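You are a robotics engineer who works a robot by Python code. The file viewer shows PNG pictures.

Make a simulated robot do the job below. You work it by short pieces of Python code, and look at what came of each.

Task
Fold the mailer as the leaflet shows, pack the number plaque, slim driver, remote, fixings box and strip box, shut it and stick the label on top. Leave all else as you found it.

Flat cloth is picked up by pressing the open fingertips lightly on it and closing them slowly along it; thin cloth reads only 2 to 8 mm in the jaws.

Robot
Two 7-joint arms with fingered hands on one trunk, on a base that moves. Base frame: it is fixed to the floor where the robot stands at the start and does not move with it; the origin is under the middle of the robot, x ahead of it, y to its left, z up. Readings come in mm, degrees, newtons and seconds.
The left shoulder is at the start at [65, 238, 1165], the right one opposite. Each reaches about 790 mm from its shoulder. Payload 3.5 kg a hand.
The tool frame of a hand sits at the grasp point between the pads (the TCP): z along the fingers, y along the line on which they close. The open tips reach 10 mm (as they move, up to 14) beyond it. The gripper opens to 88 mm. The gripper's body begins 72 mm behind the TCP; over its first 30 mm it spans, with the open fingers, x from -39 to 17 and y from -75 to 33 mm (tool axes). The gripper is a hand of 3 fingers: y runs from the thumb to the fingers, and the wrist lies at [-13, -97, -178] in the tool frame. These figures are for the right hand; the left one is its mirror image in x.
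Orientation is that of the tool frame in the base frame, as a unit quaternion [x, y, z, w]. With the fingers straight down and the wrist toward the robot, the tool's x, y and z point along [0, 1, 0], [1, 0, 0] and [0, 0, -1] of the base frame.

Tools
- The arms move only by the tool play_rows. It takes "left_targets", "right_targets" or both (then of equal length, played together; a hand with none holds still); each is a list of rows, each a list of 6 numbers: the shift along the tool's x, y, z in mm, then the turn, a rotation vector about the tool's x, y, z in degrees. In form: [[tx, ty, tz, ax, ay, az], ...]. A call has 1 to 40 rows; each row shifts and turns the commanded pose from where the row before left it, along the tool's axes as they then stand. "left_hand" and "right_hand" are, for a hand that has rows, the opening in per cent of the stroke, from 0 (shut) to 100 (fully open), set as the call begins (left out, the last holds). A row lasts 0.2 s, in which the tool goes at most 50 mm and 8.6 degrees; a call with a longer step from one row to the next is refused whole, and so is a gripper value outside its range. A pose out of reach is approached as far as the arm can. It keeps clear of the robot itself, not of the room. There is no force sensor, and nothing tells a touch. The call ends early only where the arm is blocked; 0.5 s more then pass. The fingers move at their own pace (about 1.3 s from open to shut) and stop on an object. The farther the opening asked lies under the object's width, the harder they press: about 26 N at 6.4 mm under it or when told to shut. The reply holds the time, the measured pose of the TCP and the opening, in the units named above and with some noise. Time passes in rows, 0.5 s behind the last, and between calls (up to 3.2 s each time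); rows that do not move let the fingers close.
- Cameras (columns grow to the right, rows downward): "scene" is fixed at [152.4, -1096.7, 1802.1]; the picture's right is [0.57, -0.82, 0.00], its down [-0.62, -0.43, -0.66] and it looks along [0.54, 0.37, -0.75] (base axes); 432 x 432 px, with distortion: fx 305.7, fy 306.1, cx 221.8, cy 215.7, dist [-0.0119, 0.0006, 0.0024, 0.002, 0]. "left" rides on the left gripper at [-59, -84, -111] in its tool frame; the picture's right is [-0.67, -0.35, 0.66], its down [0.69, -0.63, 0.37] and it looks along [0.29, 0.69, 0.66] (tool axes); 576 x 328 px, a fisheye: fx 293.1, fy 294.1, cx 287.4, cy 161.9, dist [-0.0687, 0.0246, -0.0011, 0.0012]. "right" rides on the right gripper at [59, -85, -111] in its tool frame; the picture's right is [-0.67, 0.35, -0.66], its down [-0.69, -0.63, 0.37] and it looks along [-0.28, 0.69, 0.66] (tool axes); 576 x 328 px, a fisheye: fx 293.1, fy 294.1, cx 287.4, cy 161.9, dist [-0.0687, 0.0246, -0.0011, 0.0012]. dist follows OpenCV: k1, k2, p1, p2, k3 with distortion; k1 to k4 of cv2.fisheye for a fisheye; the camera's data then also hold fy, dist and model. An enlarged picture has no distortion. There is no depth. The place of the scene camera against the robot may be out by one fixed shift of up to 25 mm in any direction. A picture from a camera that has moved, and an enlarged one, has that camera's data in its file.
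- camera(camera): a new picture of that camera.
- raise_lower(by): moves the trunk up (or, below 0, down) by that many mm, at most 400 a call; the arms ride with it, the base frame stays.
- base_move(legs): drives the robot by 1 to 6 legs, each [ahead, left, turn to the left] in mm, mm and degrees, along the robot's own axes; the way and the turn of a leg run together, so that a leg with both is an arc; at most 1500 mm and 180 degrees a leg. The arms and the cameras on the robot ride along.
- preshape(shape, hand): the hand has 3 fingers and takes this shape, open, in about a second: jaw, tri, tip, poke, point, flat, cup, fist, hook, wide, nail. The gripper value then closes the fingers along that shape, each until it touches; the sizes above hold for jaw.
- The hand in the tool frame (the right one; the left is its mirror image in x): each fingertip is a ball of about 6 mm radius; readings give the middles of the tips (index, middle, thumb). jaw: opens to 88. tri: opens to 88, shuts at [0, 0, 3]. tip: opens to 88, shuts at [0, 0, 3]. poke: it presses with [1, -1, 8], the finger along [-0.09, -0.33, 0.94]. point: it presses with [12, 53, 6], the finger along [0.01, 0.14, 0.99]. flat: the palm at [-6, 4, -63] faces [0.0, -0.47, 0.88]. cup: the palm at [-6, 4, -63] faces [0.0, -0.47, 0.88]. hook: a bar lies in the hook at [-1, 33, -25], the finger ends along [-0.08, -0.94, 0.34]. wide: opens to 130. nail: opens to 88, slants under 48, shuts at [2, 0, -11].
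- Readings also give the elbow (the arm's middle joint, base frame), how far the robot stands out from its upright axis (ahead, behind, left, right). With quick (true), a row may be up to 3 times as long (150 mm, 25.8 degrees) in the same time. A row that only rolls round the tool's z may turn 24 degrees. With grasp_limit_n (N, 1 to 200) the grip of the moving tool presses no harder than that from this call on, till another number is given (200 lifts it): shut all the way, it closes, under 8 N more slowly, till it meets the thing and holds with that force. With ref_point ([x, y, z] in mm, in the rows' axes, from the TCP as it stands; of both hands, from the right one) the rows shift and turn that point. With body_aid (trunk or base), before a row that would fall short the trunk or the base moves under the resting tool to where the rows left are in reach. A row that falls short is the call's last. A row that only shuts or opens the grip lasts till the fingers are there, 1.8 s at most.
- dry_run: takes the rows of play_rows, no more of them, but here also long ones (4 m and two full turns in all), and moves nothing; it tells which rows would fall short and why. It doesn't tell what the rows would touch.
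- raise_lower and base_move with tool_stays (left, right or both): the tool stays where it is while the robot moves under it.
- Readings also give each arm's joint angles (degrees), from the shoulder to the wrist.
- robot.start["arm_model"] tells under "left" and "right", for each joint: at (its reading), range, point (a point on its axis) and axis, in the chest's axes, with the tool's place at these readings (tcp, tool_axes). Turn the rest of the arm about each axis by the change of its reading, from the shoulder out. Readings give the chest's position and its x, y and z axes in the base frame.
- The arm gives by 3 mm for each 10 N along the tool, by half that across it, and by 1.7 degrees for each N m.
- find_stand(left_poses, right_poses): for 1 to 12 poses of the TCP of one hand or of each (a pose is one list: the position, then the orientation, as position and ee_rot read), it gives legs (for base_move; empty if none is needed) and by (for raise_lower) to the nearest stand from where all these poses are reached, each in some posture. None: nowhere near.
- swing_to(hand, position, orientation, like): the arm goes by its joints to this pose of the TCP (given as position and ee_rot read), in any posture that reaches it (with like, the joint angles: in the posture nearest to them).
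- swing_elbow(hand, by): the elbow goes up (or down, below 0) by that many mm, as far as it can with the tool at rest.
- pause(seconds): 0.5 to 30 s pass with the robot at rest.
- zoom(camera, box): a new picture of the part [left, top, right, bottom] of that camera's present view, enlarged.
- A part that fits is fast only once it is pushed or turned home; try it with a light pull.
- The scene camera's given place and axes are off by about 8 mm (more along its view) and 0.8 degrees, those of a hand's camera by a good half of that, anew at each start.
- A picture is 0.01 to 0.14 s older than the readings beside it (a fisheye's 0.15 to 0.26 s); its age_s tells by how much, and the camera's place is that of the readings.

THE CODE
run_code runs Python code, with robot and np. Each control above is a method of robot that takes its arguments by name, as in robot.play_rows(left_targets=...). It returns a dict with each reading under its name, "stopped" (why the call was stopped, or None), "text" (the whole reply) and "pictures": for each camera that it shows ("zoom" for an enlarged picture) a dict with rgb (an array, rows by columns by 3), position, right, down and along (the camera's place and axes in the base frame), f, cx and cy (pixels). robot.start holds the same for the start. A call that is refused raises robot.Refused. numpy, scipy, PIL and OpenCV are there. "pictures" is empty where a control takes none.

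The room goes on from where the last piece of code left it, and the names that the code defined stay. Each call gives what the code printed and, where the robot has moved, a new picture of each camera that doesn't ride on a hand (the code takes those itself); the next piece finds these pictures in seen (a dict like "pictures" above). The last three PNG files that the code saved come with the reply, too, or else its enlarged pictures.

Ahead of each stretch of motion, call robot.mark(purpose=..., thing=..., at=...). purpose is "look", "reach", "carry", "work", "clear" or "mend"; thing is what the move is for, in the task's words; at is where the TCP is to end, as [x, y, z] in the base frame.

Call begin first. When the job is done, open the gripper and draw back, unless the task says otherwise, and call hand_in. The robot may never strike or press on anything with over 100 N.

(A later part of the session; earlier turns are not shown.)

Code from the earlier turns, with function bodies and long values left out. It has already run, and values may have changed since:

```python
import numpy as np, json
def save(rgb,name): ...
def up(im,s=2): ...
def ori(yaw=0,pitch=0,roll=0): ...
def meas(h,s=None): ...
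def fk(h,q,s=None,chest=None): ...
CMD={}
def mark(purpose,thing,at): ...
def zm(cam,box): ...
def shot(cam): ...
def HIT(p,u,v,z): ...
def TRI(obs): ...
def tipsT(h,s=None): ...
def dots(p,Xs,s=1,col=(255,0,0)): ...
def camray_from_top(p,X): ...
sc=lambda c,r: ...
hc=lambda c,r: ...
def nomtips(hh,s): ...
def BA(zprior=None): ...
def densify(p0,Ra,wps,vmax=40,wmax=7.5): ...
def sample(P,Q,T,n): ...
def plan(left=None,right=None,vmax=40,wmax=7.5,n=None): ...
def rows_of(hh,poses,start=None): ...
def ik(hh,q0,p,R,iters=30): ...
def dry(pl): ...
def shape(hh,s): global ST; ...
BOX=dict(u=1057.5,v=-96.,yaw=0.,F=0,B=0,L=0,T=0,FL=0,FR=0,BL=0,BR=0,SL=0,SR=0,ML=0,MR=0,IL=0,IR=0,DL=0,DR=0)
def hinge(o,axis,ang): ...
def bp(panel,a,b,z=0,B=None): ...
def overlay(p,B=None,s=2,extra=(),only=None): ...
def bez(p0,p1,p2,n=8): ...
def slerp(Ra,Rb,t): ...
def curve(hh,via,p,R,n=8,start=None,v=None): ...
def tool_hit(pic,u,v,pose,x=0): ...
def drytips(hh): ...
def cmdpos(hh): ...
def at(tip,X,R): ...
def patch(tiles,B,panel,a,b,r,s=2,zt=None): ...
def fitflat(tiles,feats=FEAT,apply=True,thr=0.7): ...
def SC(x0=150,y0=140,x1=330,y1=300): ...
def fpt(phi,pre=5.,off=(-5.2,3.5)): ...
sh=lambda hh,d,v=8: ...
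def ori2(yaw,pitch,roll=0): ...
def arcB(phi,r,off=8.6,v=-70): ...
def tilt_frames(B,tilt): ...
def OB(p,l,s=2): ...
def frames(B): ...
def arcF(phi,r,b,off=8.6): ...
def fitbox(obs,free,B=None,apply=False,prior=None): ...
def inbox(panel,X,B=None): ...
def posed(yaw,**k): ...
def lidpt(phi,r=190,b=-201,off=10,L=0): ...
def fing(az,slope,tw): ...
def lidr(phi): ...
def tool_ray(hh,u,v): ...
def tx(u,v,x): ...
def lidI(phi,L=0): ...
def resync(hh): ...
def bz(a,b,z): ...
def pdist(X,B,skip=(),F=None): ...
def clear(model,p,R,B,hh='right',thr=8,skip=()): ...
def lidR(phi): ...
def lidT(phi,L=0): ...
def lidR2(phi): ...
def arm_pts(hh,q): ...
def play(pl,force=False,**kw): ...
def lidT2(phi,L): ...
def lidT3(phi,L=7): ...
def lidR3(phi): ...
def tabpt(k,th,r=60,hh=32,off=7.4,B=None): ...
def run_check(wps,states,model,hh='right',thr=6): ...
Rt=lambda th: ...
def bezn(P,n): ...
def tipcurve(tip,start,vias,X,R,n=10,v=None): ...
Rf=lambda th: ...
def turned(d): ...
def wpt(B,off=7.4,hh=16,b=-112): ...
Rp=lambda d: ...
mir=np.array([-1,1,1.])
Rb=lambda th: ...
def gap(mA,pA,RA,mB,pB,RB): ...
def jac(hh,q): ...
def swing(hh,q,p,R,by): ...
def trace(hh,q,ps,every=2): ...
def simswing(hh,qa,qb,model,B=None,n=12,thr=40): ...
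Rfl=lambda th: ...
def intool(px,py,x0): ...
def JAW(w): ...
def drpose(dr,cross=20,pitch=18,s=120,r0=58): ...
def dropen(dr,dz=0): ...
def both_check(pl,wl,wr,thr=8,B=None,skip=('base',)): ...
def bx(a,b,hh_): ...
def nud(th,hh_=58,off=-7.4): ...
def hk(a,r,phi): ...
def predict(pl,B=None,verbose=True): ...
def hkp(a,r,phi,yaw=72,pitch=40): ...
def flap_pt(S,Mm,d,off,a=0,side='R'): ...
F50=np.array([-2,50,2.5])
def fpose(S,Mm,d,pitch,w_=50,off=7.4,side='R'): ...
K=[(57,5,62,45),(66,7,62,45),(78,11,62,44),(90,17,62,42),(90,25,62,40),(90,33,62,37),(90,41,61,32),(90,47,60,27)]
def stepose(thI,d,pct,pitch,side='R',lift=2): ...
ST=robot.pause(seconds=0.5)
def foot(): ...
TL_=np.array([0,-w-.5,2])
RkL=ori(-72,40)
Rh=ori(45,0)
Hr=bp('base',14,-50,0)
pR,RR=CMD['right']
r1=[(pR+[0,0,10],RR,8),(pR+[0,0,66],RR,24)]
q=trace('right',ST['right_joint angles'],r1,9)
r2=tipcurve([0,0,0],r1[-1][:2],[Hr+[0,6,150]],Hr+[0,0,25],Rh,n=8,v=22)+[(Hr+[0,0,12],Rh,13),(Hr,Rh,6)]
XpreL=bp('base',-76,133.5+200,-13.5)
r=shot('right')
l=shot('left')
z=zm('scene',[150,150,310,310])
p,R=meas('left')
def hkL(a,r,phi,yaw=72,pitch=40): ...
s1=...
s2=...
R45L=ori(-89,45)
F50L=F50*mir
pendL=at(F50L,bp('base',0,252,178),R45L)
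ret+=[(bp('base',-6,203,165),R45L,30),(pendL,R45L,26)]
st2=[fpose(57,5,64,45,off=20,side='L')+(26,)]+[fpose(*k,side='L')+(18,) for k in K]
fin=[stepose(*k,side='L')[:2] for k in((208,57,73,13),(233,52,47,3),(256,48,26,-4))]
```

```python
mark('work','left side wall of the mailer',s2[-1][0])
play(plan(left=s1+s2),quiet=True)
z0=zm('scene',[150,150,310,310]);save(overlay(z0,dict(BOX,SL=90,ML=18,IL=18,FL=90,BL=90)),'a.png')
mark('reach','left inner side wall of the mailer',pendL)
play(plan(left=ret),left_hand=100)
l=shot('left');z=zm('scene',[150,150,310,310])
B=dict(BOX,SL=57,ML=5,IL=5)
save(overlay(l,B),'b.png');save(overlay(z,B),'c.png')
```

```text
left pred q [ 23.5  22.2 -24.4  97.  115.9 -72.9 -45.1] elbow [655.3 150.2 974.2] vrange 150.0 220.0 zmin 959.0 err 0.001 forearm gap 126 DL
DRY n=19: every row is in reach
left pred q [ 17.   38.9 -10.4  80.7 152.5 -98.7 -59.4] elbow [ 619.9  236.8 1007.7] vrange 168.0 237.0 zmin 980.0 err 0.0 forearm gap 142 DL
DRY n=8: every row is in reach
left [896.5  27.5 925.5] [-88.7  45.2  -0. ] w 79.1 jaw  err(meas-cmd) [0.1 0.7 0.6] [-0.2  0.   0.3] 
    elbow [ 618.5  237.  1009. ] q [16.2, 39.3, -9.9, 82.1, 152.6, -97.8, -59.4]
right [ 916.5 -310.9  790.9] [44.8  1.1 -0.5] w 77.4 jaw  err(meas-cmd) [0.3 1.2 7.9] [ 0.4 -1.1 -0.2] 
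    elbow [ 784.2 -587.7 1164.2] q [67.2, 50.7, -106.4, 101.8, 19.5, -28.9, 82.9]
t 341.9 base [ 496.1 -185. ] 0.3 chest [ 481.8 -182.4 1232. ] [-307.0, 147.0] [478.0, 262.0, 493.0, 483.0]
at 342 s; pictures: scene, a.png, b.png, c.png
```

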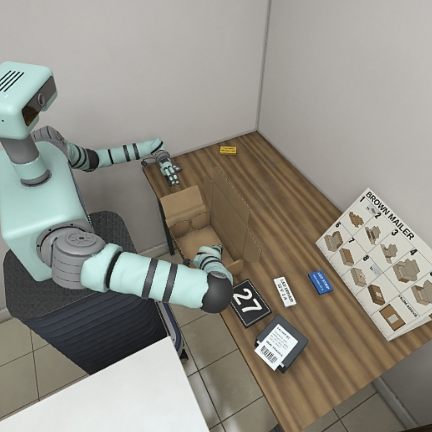

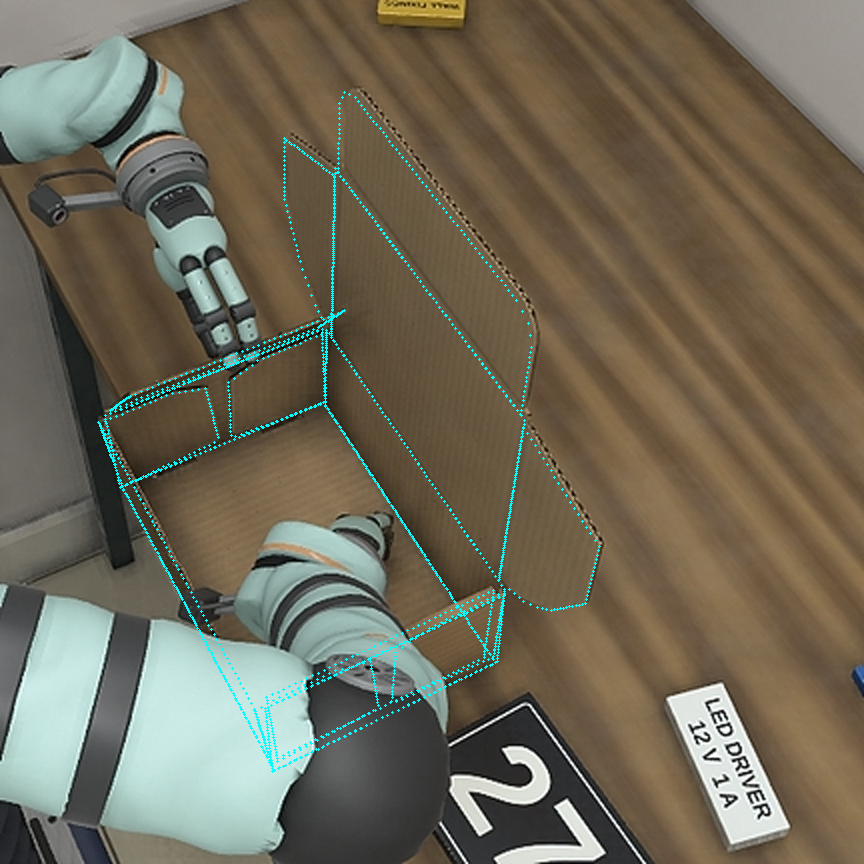

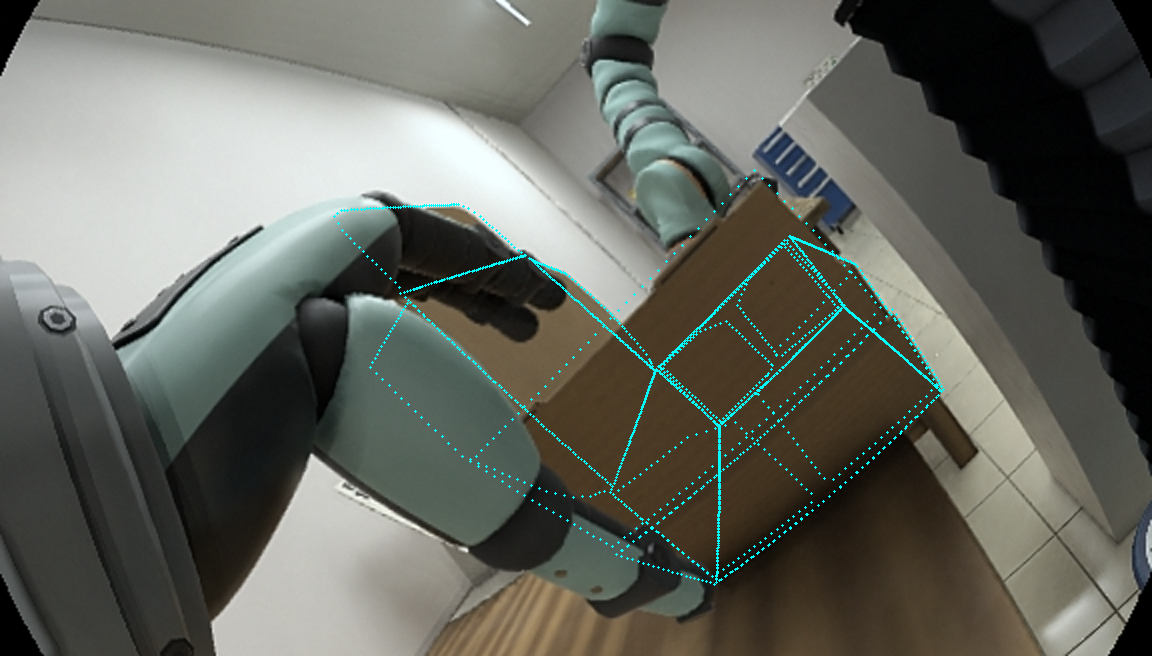

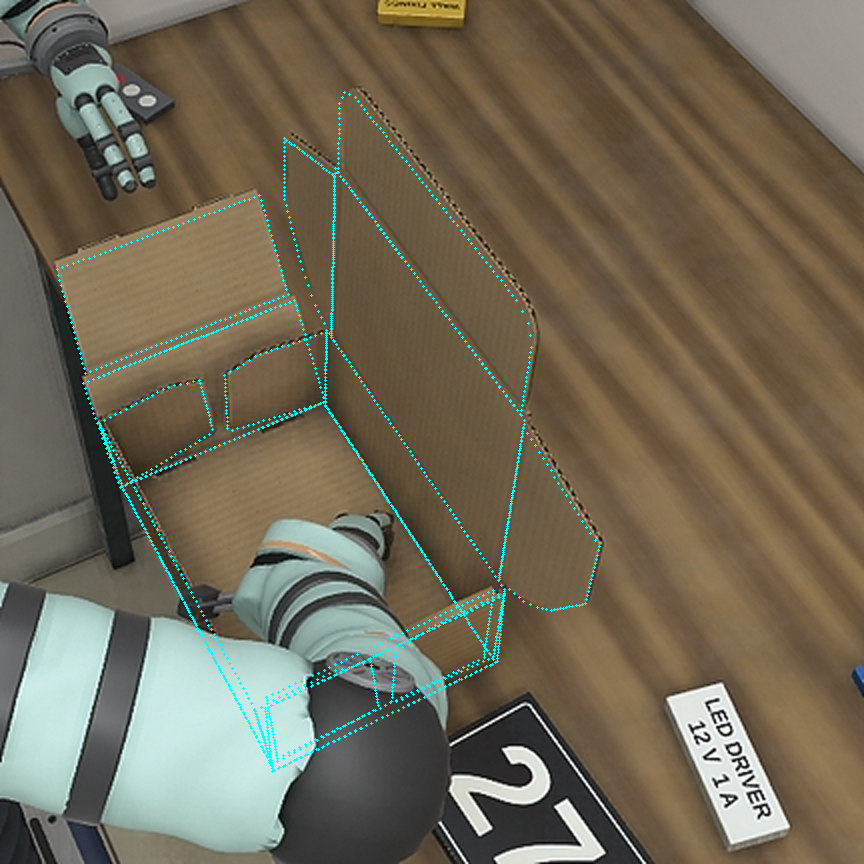

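```python
BOX.update(SL=57,ML=5,IL=5)
mark('work','left inner side wall of the mailer',fin[-1][0])
play(plan(left=st2),quiet=True)
play(plan(left=[fin[0]+(6,)]),left_hand=73,grasp_limit_n=14,quiet=True);print(ST['left_fingertips'])
play(plan(left=[fin[1]+(6,),fin[1]+(6,1)]),left_hand=47);print(ST['left_fingertips'])
l=shot('left');z=zm('scene',[150,150,310,310]);r=shot('right')
B=stepose(233,52,47,3,side='L')[3]
save(overlay(l,B),'b.png');save(overlay(z,B),'c.png')
```

```text
left pred q [ 24.5  24.3 -29.5  87.  110.2 -73.6 -50.5] elbow [658.8 159.5 978.8] vrange 157.0 228.0 zmin 973.0 err 0.0 forearm gap 49 IL
DRY n=13: every row is in reach
left pred q [ 29.1  25.1 -35.2  90.6  96.5 -76.4 -34.6] elbow [680.5 157.4 990.5] vrange 157.0 157.0 zmin 983.0 err 0.0 forearm gap 38 IL
DRY n=2: every row is in reach
[[-5.1, 41.2, 3.5], [9.8, 43.6, 4.0], [0.5, -36.3, 4.3]]
left pred q [ 32.9  25.6 -40.1  91.   90.  -80.1 -25.1] elbow [ 697.   153.7 1000.6] vrange 154.0 156.0 zmin 996.0 err 0.0 forearm gap 33 IL
DRY n=3: every row is in reach
left [ 899.  -146.4  837. ] [-89.2   3.2   0.1] w 52.2 jaw  err(meas-cmd) [ 0.5 -1.3  0.2] [-0.2 -0.1  0.2] 
    elbow [ 696.1  151.3 1000.6] q [32.2, 25.3, -39.1, 91.9, 89.6, -81.0, -24.6]
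right [ 916.5 -311.3  790.8] [44.8  1.1 -0.2] w 77.4 jaw  err(meas-cmd) [0.2 0.8 7.8] [ 0.7 -0.9 -0.2] 
    elbow [ 781.1 -586.9 1164.5] q [67.4, 50.6, -106.6, 101.7, 19.7, -28.8, 82.8]
t 347.8 base [ 496.1 -185. ] 0.3 chest [ 481.5 -183.9 1231.8] [-307.0, 147.0] [478.0, 262.0, 409.0, 483.0]
[[-4.6, 34.8, 2.8], [8.4, 36.4, 2.9], [-0.8, -27.8, 3.2]]
at 348 s; pictures: scene, b.png, c.png
```

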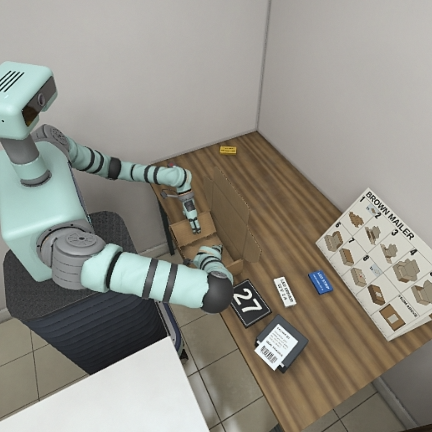

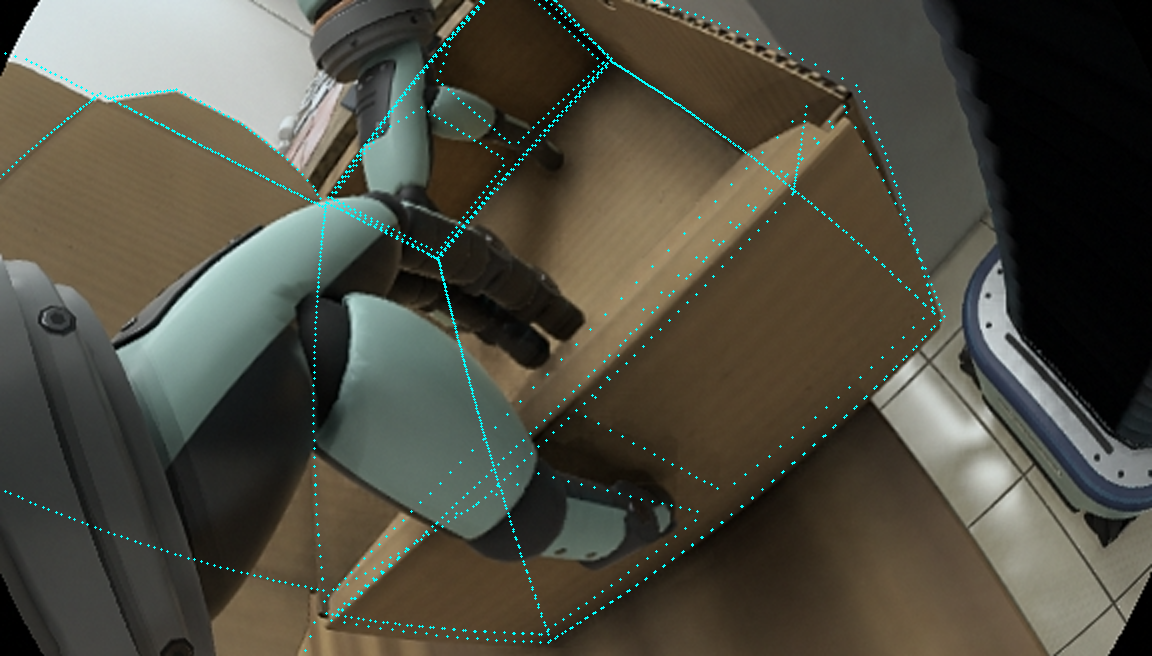

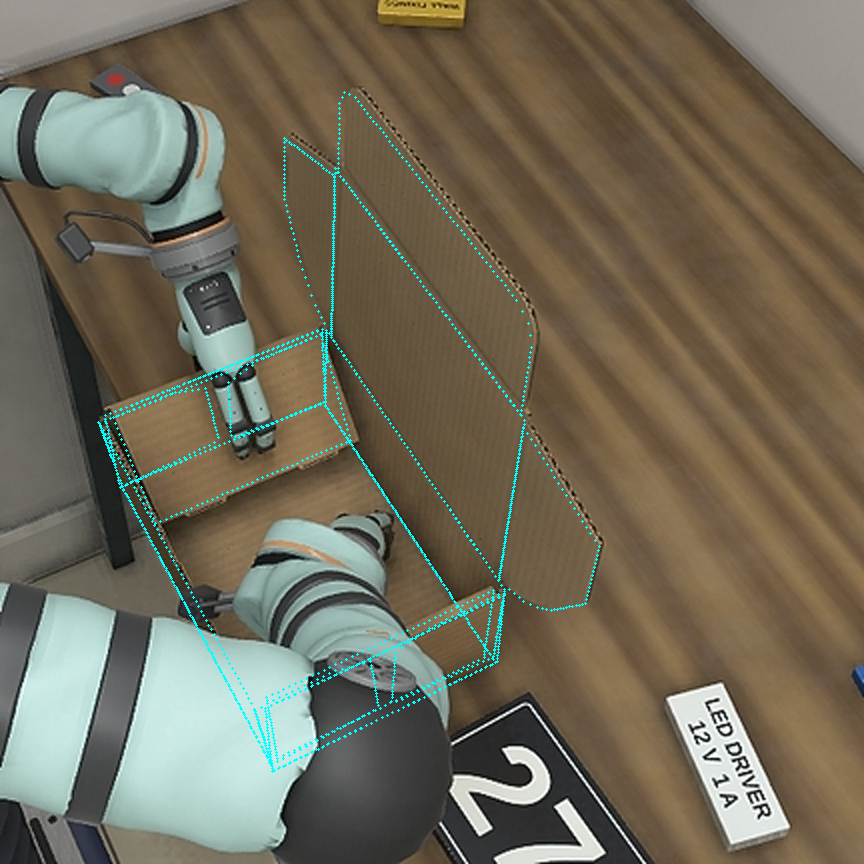

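```python
p4,R4,_,B4=stepose(270,47,12,-7,side='L',lift=0)
play(plan(left=[fin[2]+(5,),fin[2]+(5,1)]),left_hand=26,grasp_limit_n=18,quiet=True)
play(plan(left=[(p4,R4,4),(p4,R4,4,3)]),left_hand=0,grasp_limit_n=200,quiet=True);print(ST['left_gripper_width'],ST['left_fingertips'])
R5=ori(-90+BOX['yaw'],7);p5=p4+[0,3,1.5]
play(plan(left=[(p5,R5,2,4),(p5,R5,2,2)]));print(ST['left_gripper_width'],ST['left_fingertips'])
z=zm('scene',[165,220,220,260]);save(up(z['rgb']),'c.png');save(up(zm('right',[200,0,300,50])['rgb']),'a.png')
```

```text
left pred q [ 35.   25.4 -42.4  91.   86.6 -84.8 -18.9] elbow [ 705.8  149.7 1005.8] vrange 150.0 151.0 zmin 1001.0 err 0.001 forearm gap 32 IL
DRY n=4: every row is in reach
left pred q [ 35.9  25.4 -44.   90.9  85.3 -86.3 -16.4] elbow [ 711.1  150.1 1007.4] vrange 150.0 151.0 zmin 1006.0 err 0.001 forearm gap 30 IL
DRY n=5: every row is in reach
20.5 [[-2.4, 15.4, 3.1], [9.6, 17.9, 2.0], [0.0, -12.0, 2.1]]
left pred q [ 29.5  26.6 -36.6  89.4  93.8 -78.3 -33.1] elbow [680.3 162.3 994. ] vrange 153.0 162.0 zmin 994.0 err 0.0 forearm gap 31 IL
DRY n=6: every row is in reach
left [ 900.9 -130.7  831.6] [-89.    7.1  -0.3] w 20.2 jaw  err(meas-cmd) [ 2.5 -2.1  4.5] [-0.1  0.3  0.4] 
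    elbow [685.8 164.4 995.3] q [29.5, 27.1, -36.8, 90.9, 93.6, -78.1, -31.6]
right [ 916.5 -312.1  790.4] [44.8  1.3 -0. ] w 77.4 jaw  err(meas-cmd) [0.2 0.  7.4] [ 0.9 -0.9 -0.2] 
    elbow [ 779.9 -587.2 1160.7] q [67.2, 50.6, -106.5, 101.8, 19.6, -28.9, 82.9]
t 354.3 base [ 496.1 -185. ] 0.3 chest [ 481.6 -184.4 1231.9] [-307.0, 147.0] [479.0, 262.0, 423.0, 483.0]
20.2 [[-8.1, 18.1, 2.5], [9.1, 18.9, 3.0], [-1.6, -8.7, 1.0]]
at 355 s; pictures: scene, c.png, a.png
```

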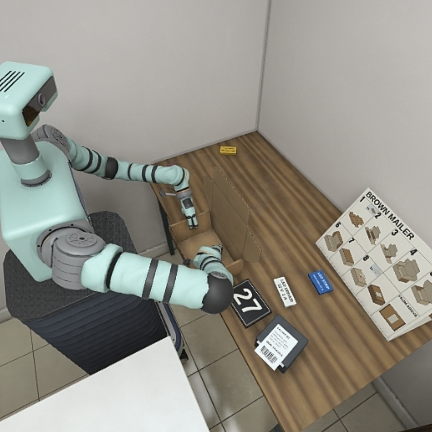

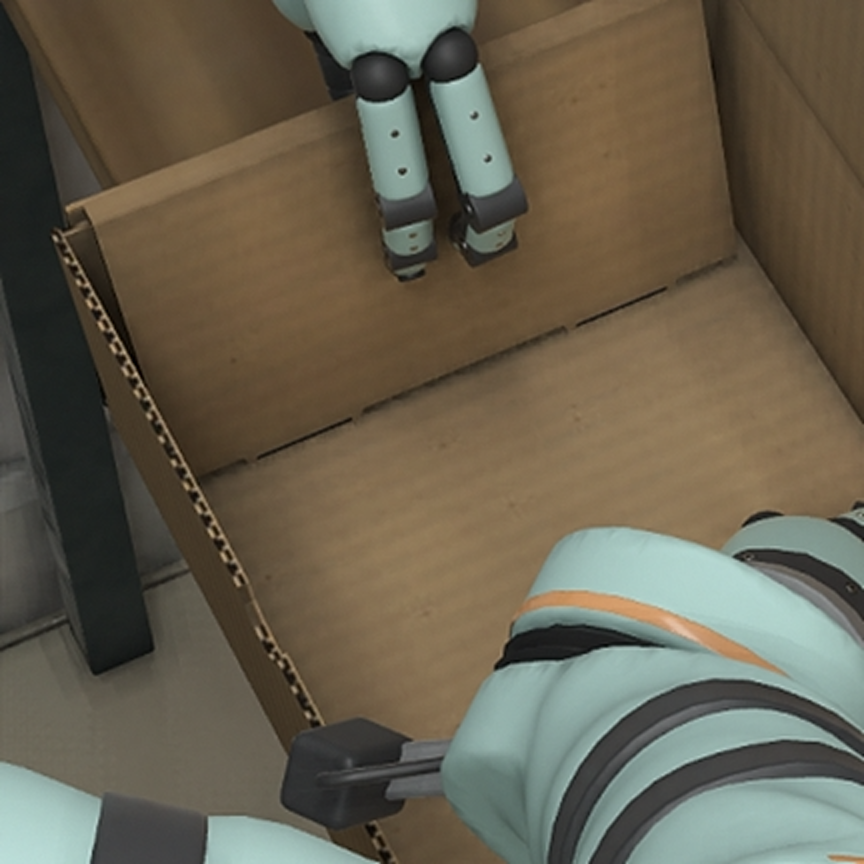

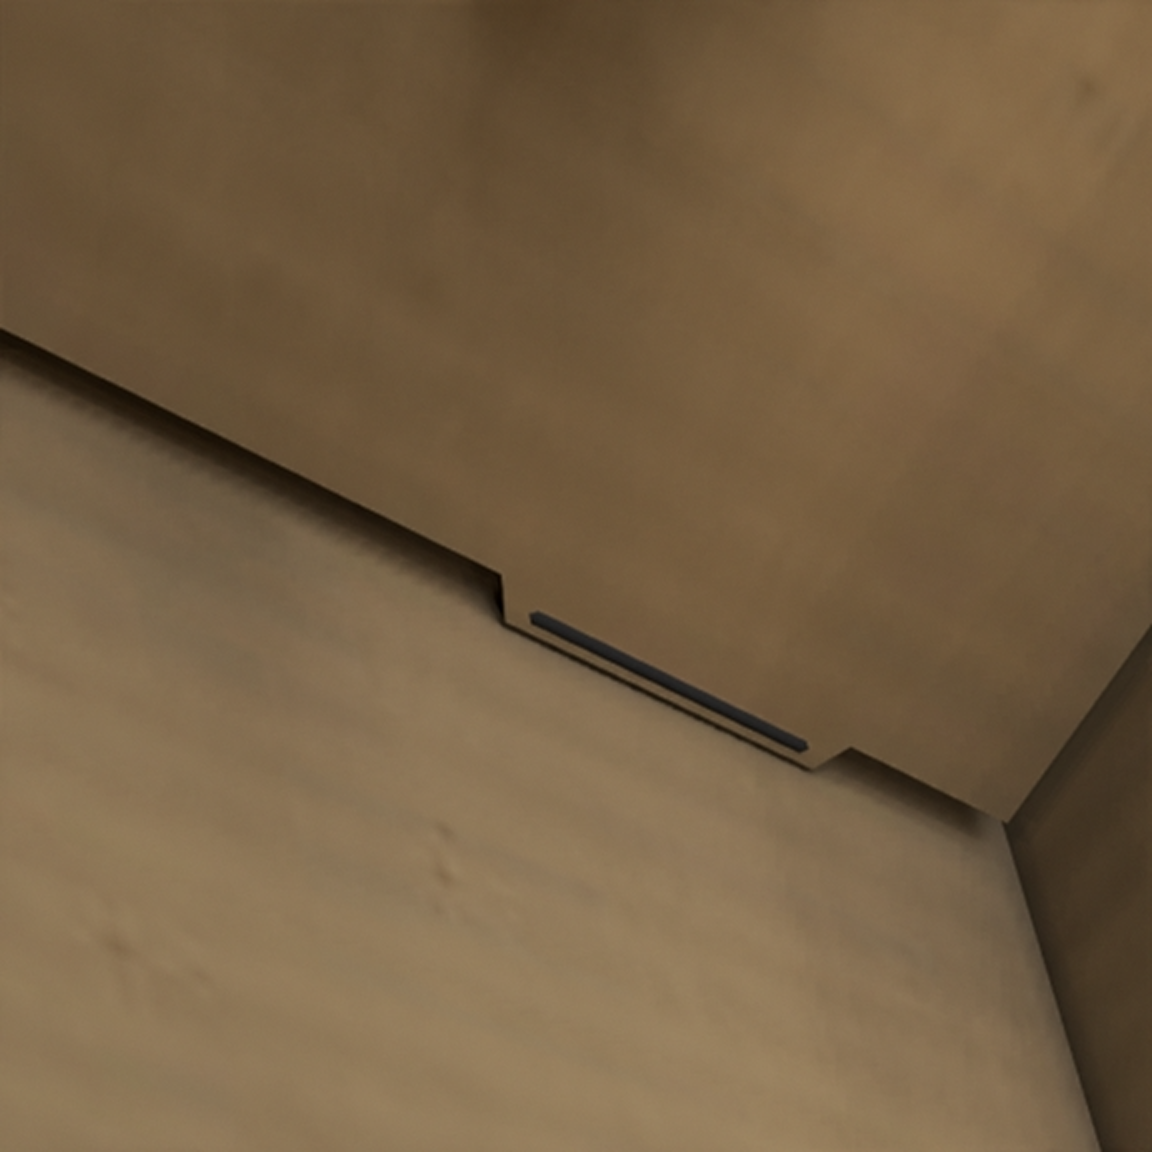

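```python
R5b=ori(-90+BOX['yaw'],9);p5b=p5+[1,1,8]
play(plan(left=[(p5b,R5b,3,3),(p5b,R5b,2,2)]));print(ST['left_gripper_width'],ST['left_fingertips'])
z=zm('scene',[165,220,220,260]);save(up(z['rgb']),'c.png');save(up(zm('right',[200,0,300,50])['rgb']),'a.png')
```

```text
left pred q [ 29.1  27.3 -35.7  90.4  95.9 -77.9 -34.1] elbow [679.4 166.5 994.7] vrange 164.0 167.0 zmin 994.0 err 0.0 forearm gap 41 IL
DRY n=5: every row is in reach
left [ 898.9 -128.1  833.4] [-89.3   8.8   0. ] w 15.0 jaw  err(meas-cmd) [-0.5 -0.6 -1.7] [ 0.2 -0.   0.1] 
    elbow [677.7 169.3 995.4] q [28.6, 27.6, -35.9, 91.4, 95.2, -77.7, -33.5]
right [ 916.9 -309.7  791.4] [44.8  1.3 -0.2] w 77.5 jaw  err(meas-cmd) [0.6 2.4 8.4] [ 0.8 -1.  -0.2] 
    elbow [ 779.4 -588.1 1161.7] q [67.2, 50.7, -106.4, 101.9, 19.5, -29.0, 82.9]
t 358.4 base [ 496.1 -184.9] 0.3 chest [ 482.7 -183.2 1232.6] [-307.0, 147.0] [479.0, 262.0, 427.0, 483.0]
15.0 [[0.1, 12.4, 2.0], [10.9, 12.9, 0.4], [0.1, -7.8, 1.4]]
at 359 s; pictures: scene, c.png, a.png
```

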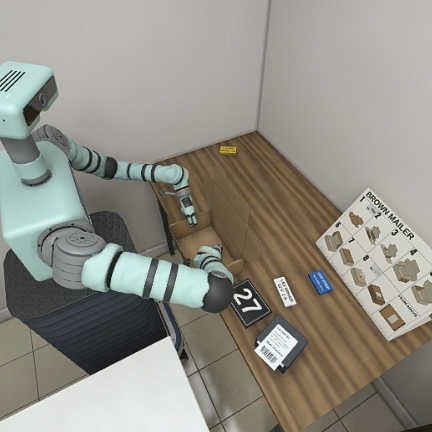

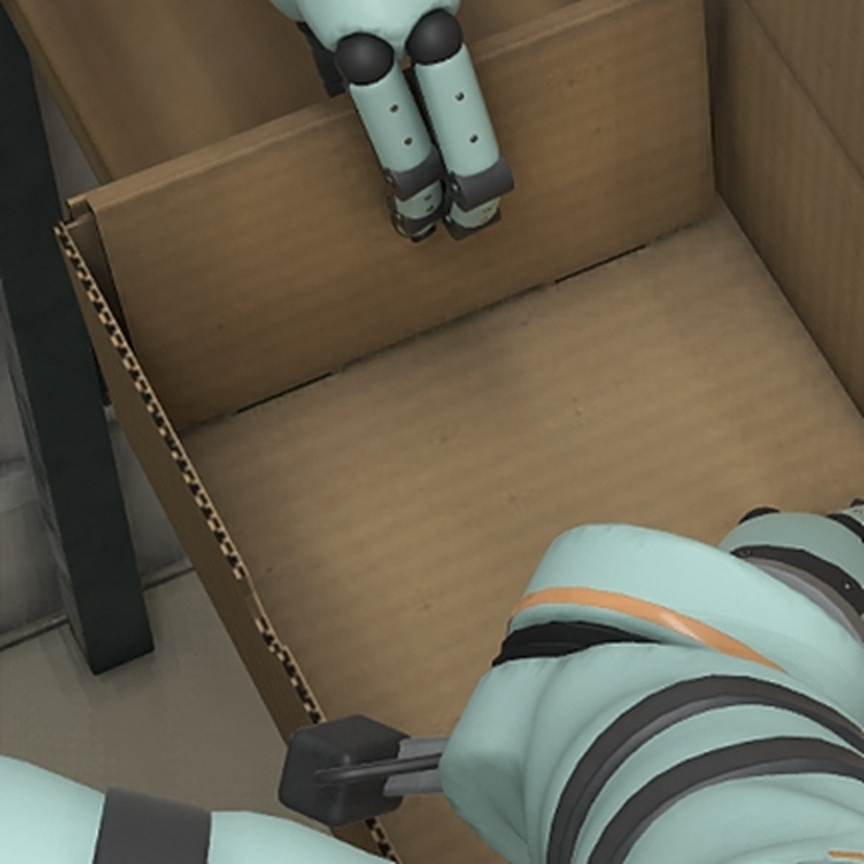

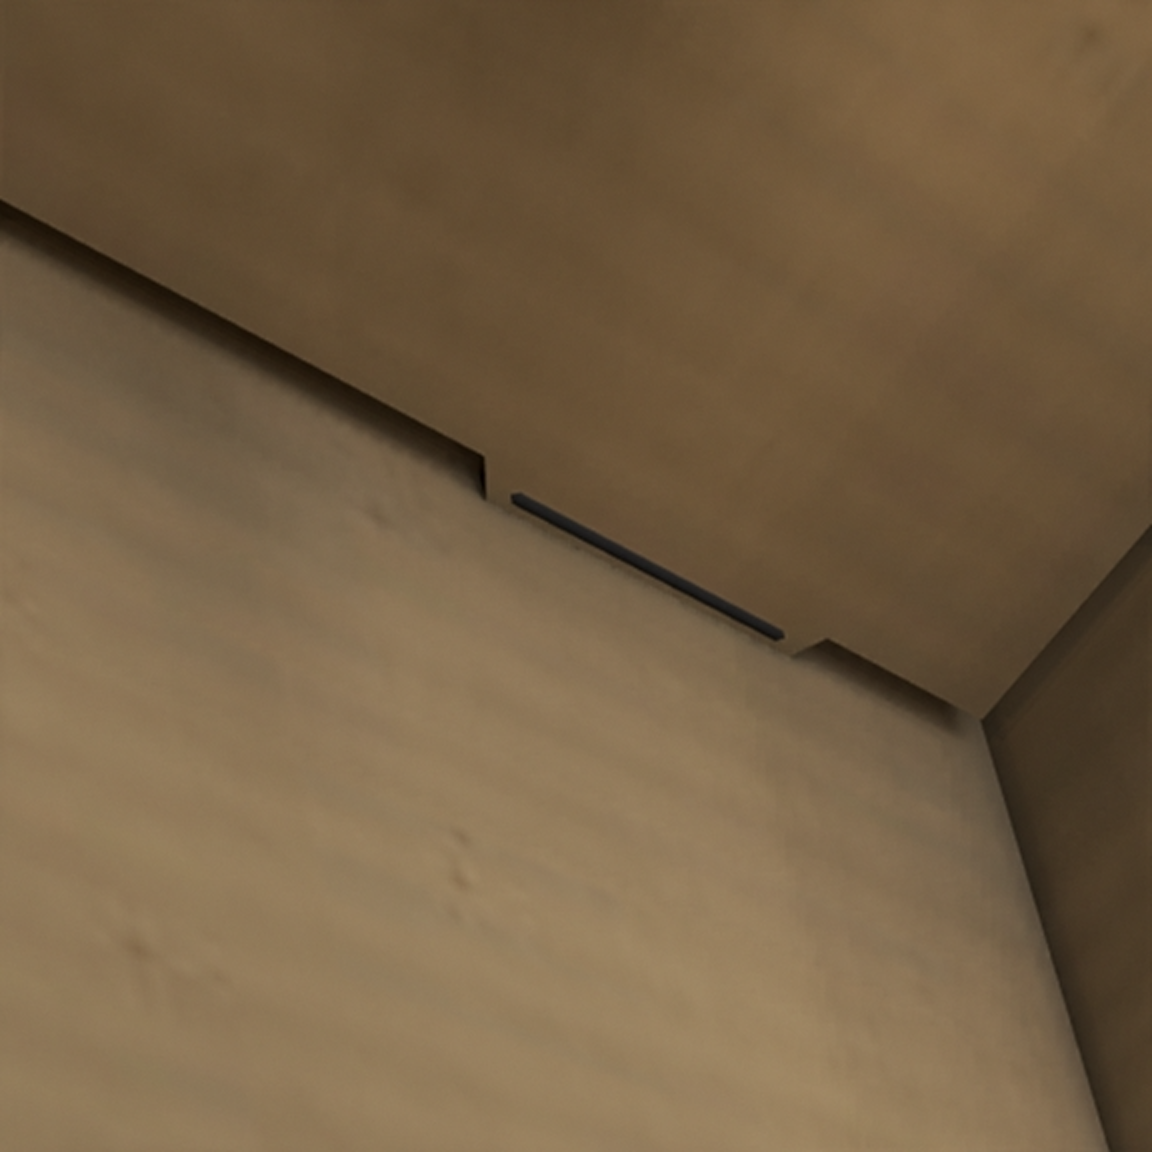

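```python
def footL(pts=None):
    z7=zm('right',[200,0,300,50]);save(up(z7['rgb']),'a.png');return z7
z7=footL()
for px,py in((487,499),(793,657)): print(inbox('base',HIT(z7,(px+.5)/2-.5,(py+.5)/2-.5,782)).round(1))
R5c=ori(-90+BOX['yaw'],20);p5c=p5b+[0,1,1.5]
play(plan(left=[(p5c,R5c,3,3),(p5c,R5c,2,2)]));print(ST['left_gripper_width'],ST['left_fingertips'])
z=zm('scene',[165,220,220,260]);save(up(z['rgb']),'c.png');z7=footL()
```

```text
[ 34.7 123.6   1.5]
[ 65.5 123.3   1.5]
left pred q [ 24.8  26.1 -30.5  87.  105.5 -75.5 -47.2] elbow [660.6 166.8 983.4] vrange 167.0 168.0 zmin 983.0 err 0.0 forearm gap 48 IL
DRY n=5: every row is in reach
left [ 900.1 -127.   833.7] [-89.2  19.5  -0. ] w 10.1 jaw  err(meas-cmd) [ 0.7 -0.5 -2.9] [0.5 0.  0.2] 
    elbow [662.9 165.8 983.6] q [24.5, 26.4, -30.6, 87.9, 104.9, -75.2, -46.6]
right [ 918.3 -310.2  790.9] [44.8  1.2 -0.3] w 76.6 jaw  err(meas-cmd) [2.  1.9 7.9] [ 0.7 -1.  -0.2] 
    elbow [ 783.  -586.5 1161.7] q [67.3, 50.6, -106.5, 101.8, 19.6, -28.9, 82.8]
t 362.9 base [ 496.1 -185. ] 0.3 chest [ 483.5 -183.7 1231.5] [-307.0, 147.0] [480.0, 262.0, 426.0, 482.0]
10.1 [[-4.7, 10.0, 2.7], [9.0, 11.0, 0.8], [-0.7, -6.2, 1.5]]
at 364 s; pictures: scene, c.png, a.png
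```

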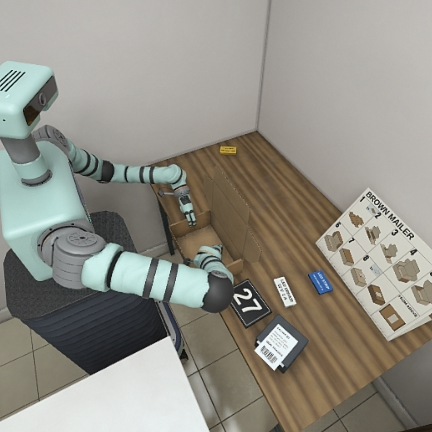

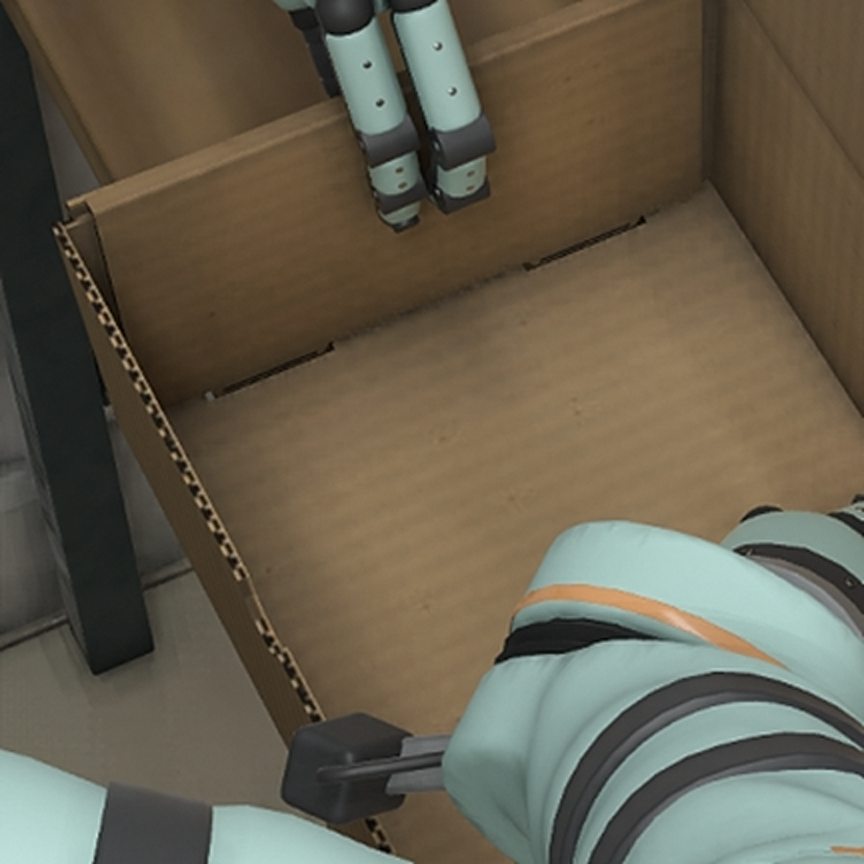

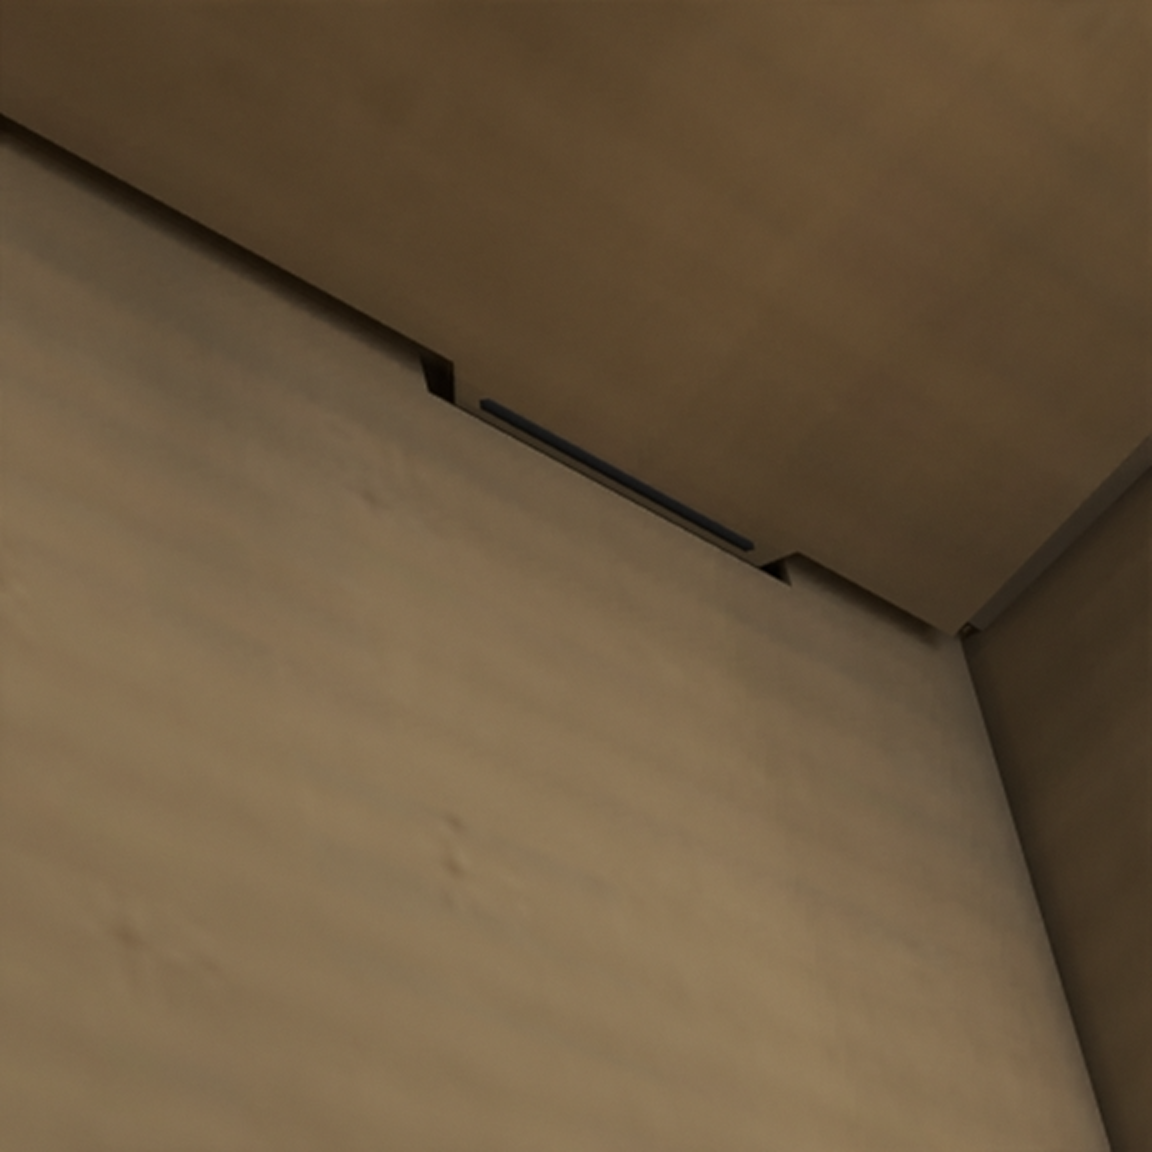

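```python
R6=ori(-90+BOX['yaw'],0);p6=p5c+[0,-2,-6.5]
play(plan(left=[(p6,R6,2,4),(p6,R6,2,1)]));print(ST['left_gripper_width'],ST['left_fingertips'])
save(up(zm('right',[200,0,300,50])['rgb']),'b.png')
play(plan(left=[(p6+[0,0,2],R6,2,3)]),left_hand=34,quiet=True)
z=zm('scene',[165,220,220,260]);save(up(z['rgb']),'c.png');z7=footL()
```

```text
left pred q [ 33.3  27.7 -41.3  91.6  89.6 -81.  -23.8] elbow [ 699.5  163.  1004.6] vrange 163.0 169.0 zmin 988.0 err 0.0 forearm gap 37 IL
DRY n=5: every row is in reach
left [ 901.1 -128.4  831.3] [-88.8  -0.1   0.1] w 10.0 jaw  err(meas-cmd) [1.8 0.2 1.2] [ 0.1 -0.1  0.6] 
    elbow [ 698.8  161.2 1006. ] q [33.0, 27.5, -40.5, 92.3, 89.2, -81.7, -23.0]
right [ 918.3 -310.2  790.5] [44.8  1.5 -0.3] w 79.2 jaw  err(meas-cmd) [2.  1.9 7.5] [ 0.9 -1.3 -0.2] 
    elbow [ 777.6 -584.8 1164. ] q [66.8, 50.6, -106.1, 101.5, 19.0, -28.6, 82.8]
t 367.1 base [ 496.1 -184.9] 0.3 chest [ 481.4 -182.3 1232.6] [-307.0, 147.0] [479.0, 262.0, 421.0, 482.0]
10.0 [[-6.0, 7.3, 1.6], [9.1, 10.0, 0.3], [-1.3, -6.9, 1.2]]
left pred q [ 33.3  27.  -40.7  91.1  89.5 -81.8 -23.9] elbow [ 698.   161.2 1004.7] vrange 161.0 161.0 zmin 1004.0 err 0.0 forearm gap 37 IL
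DRY n=3: every row is in reach
at 370 s; pictures: scene, b.png, c.png, a.png
```

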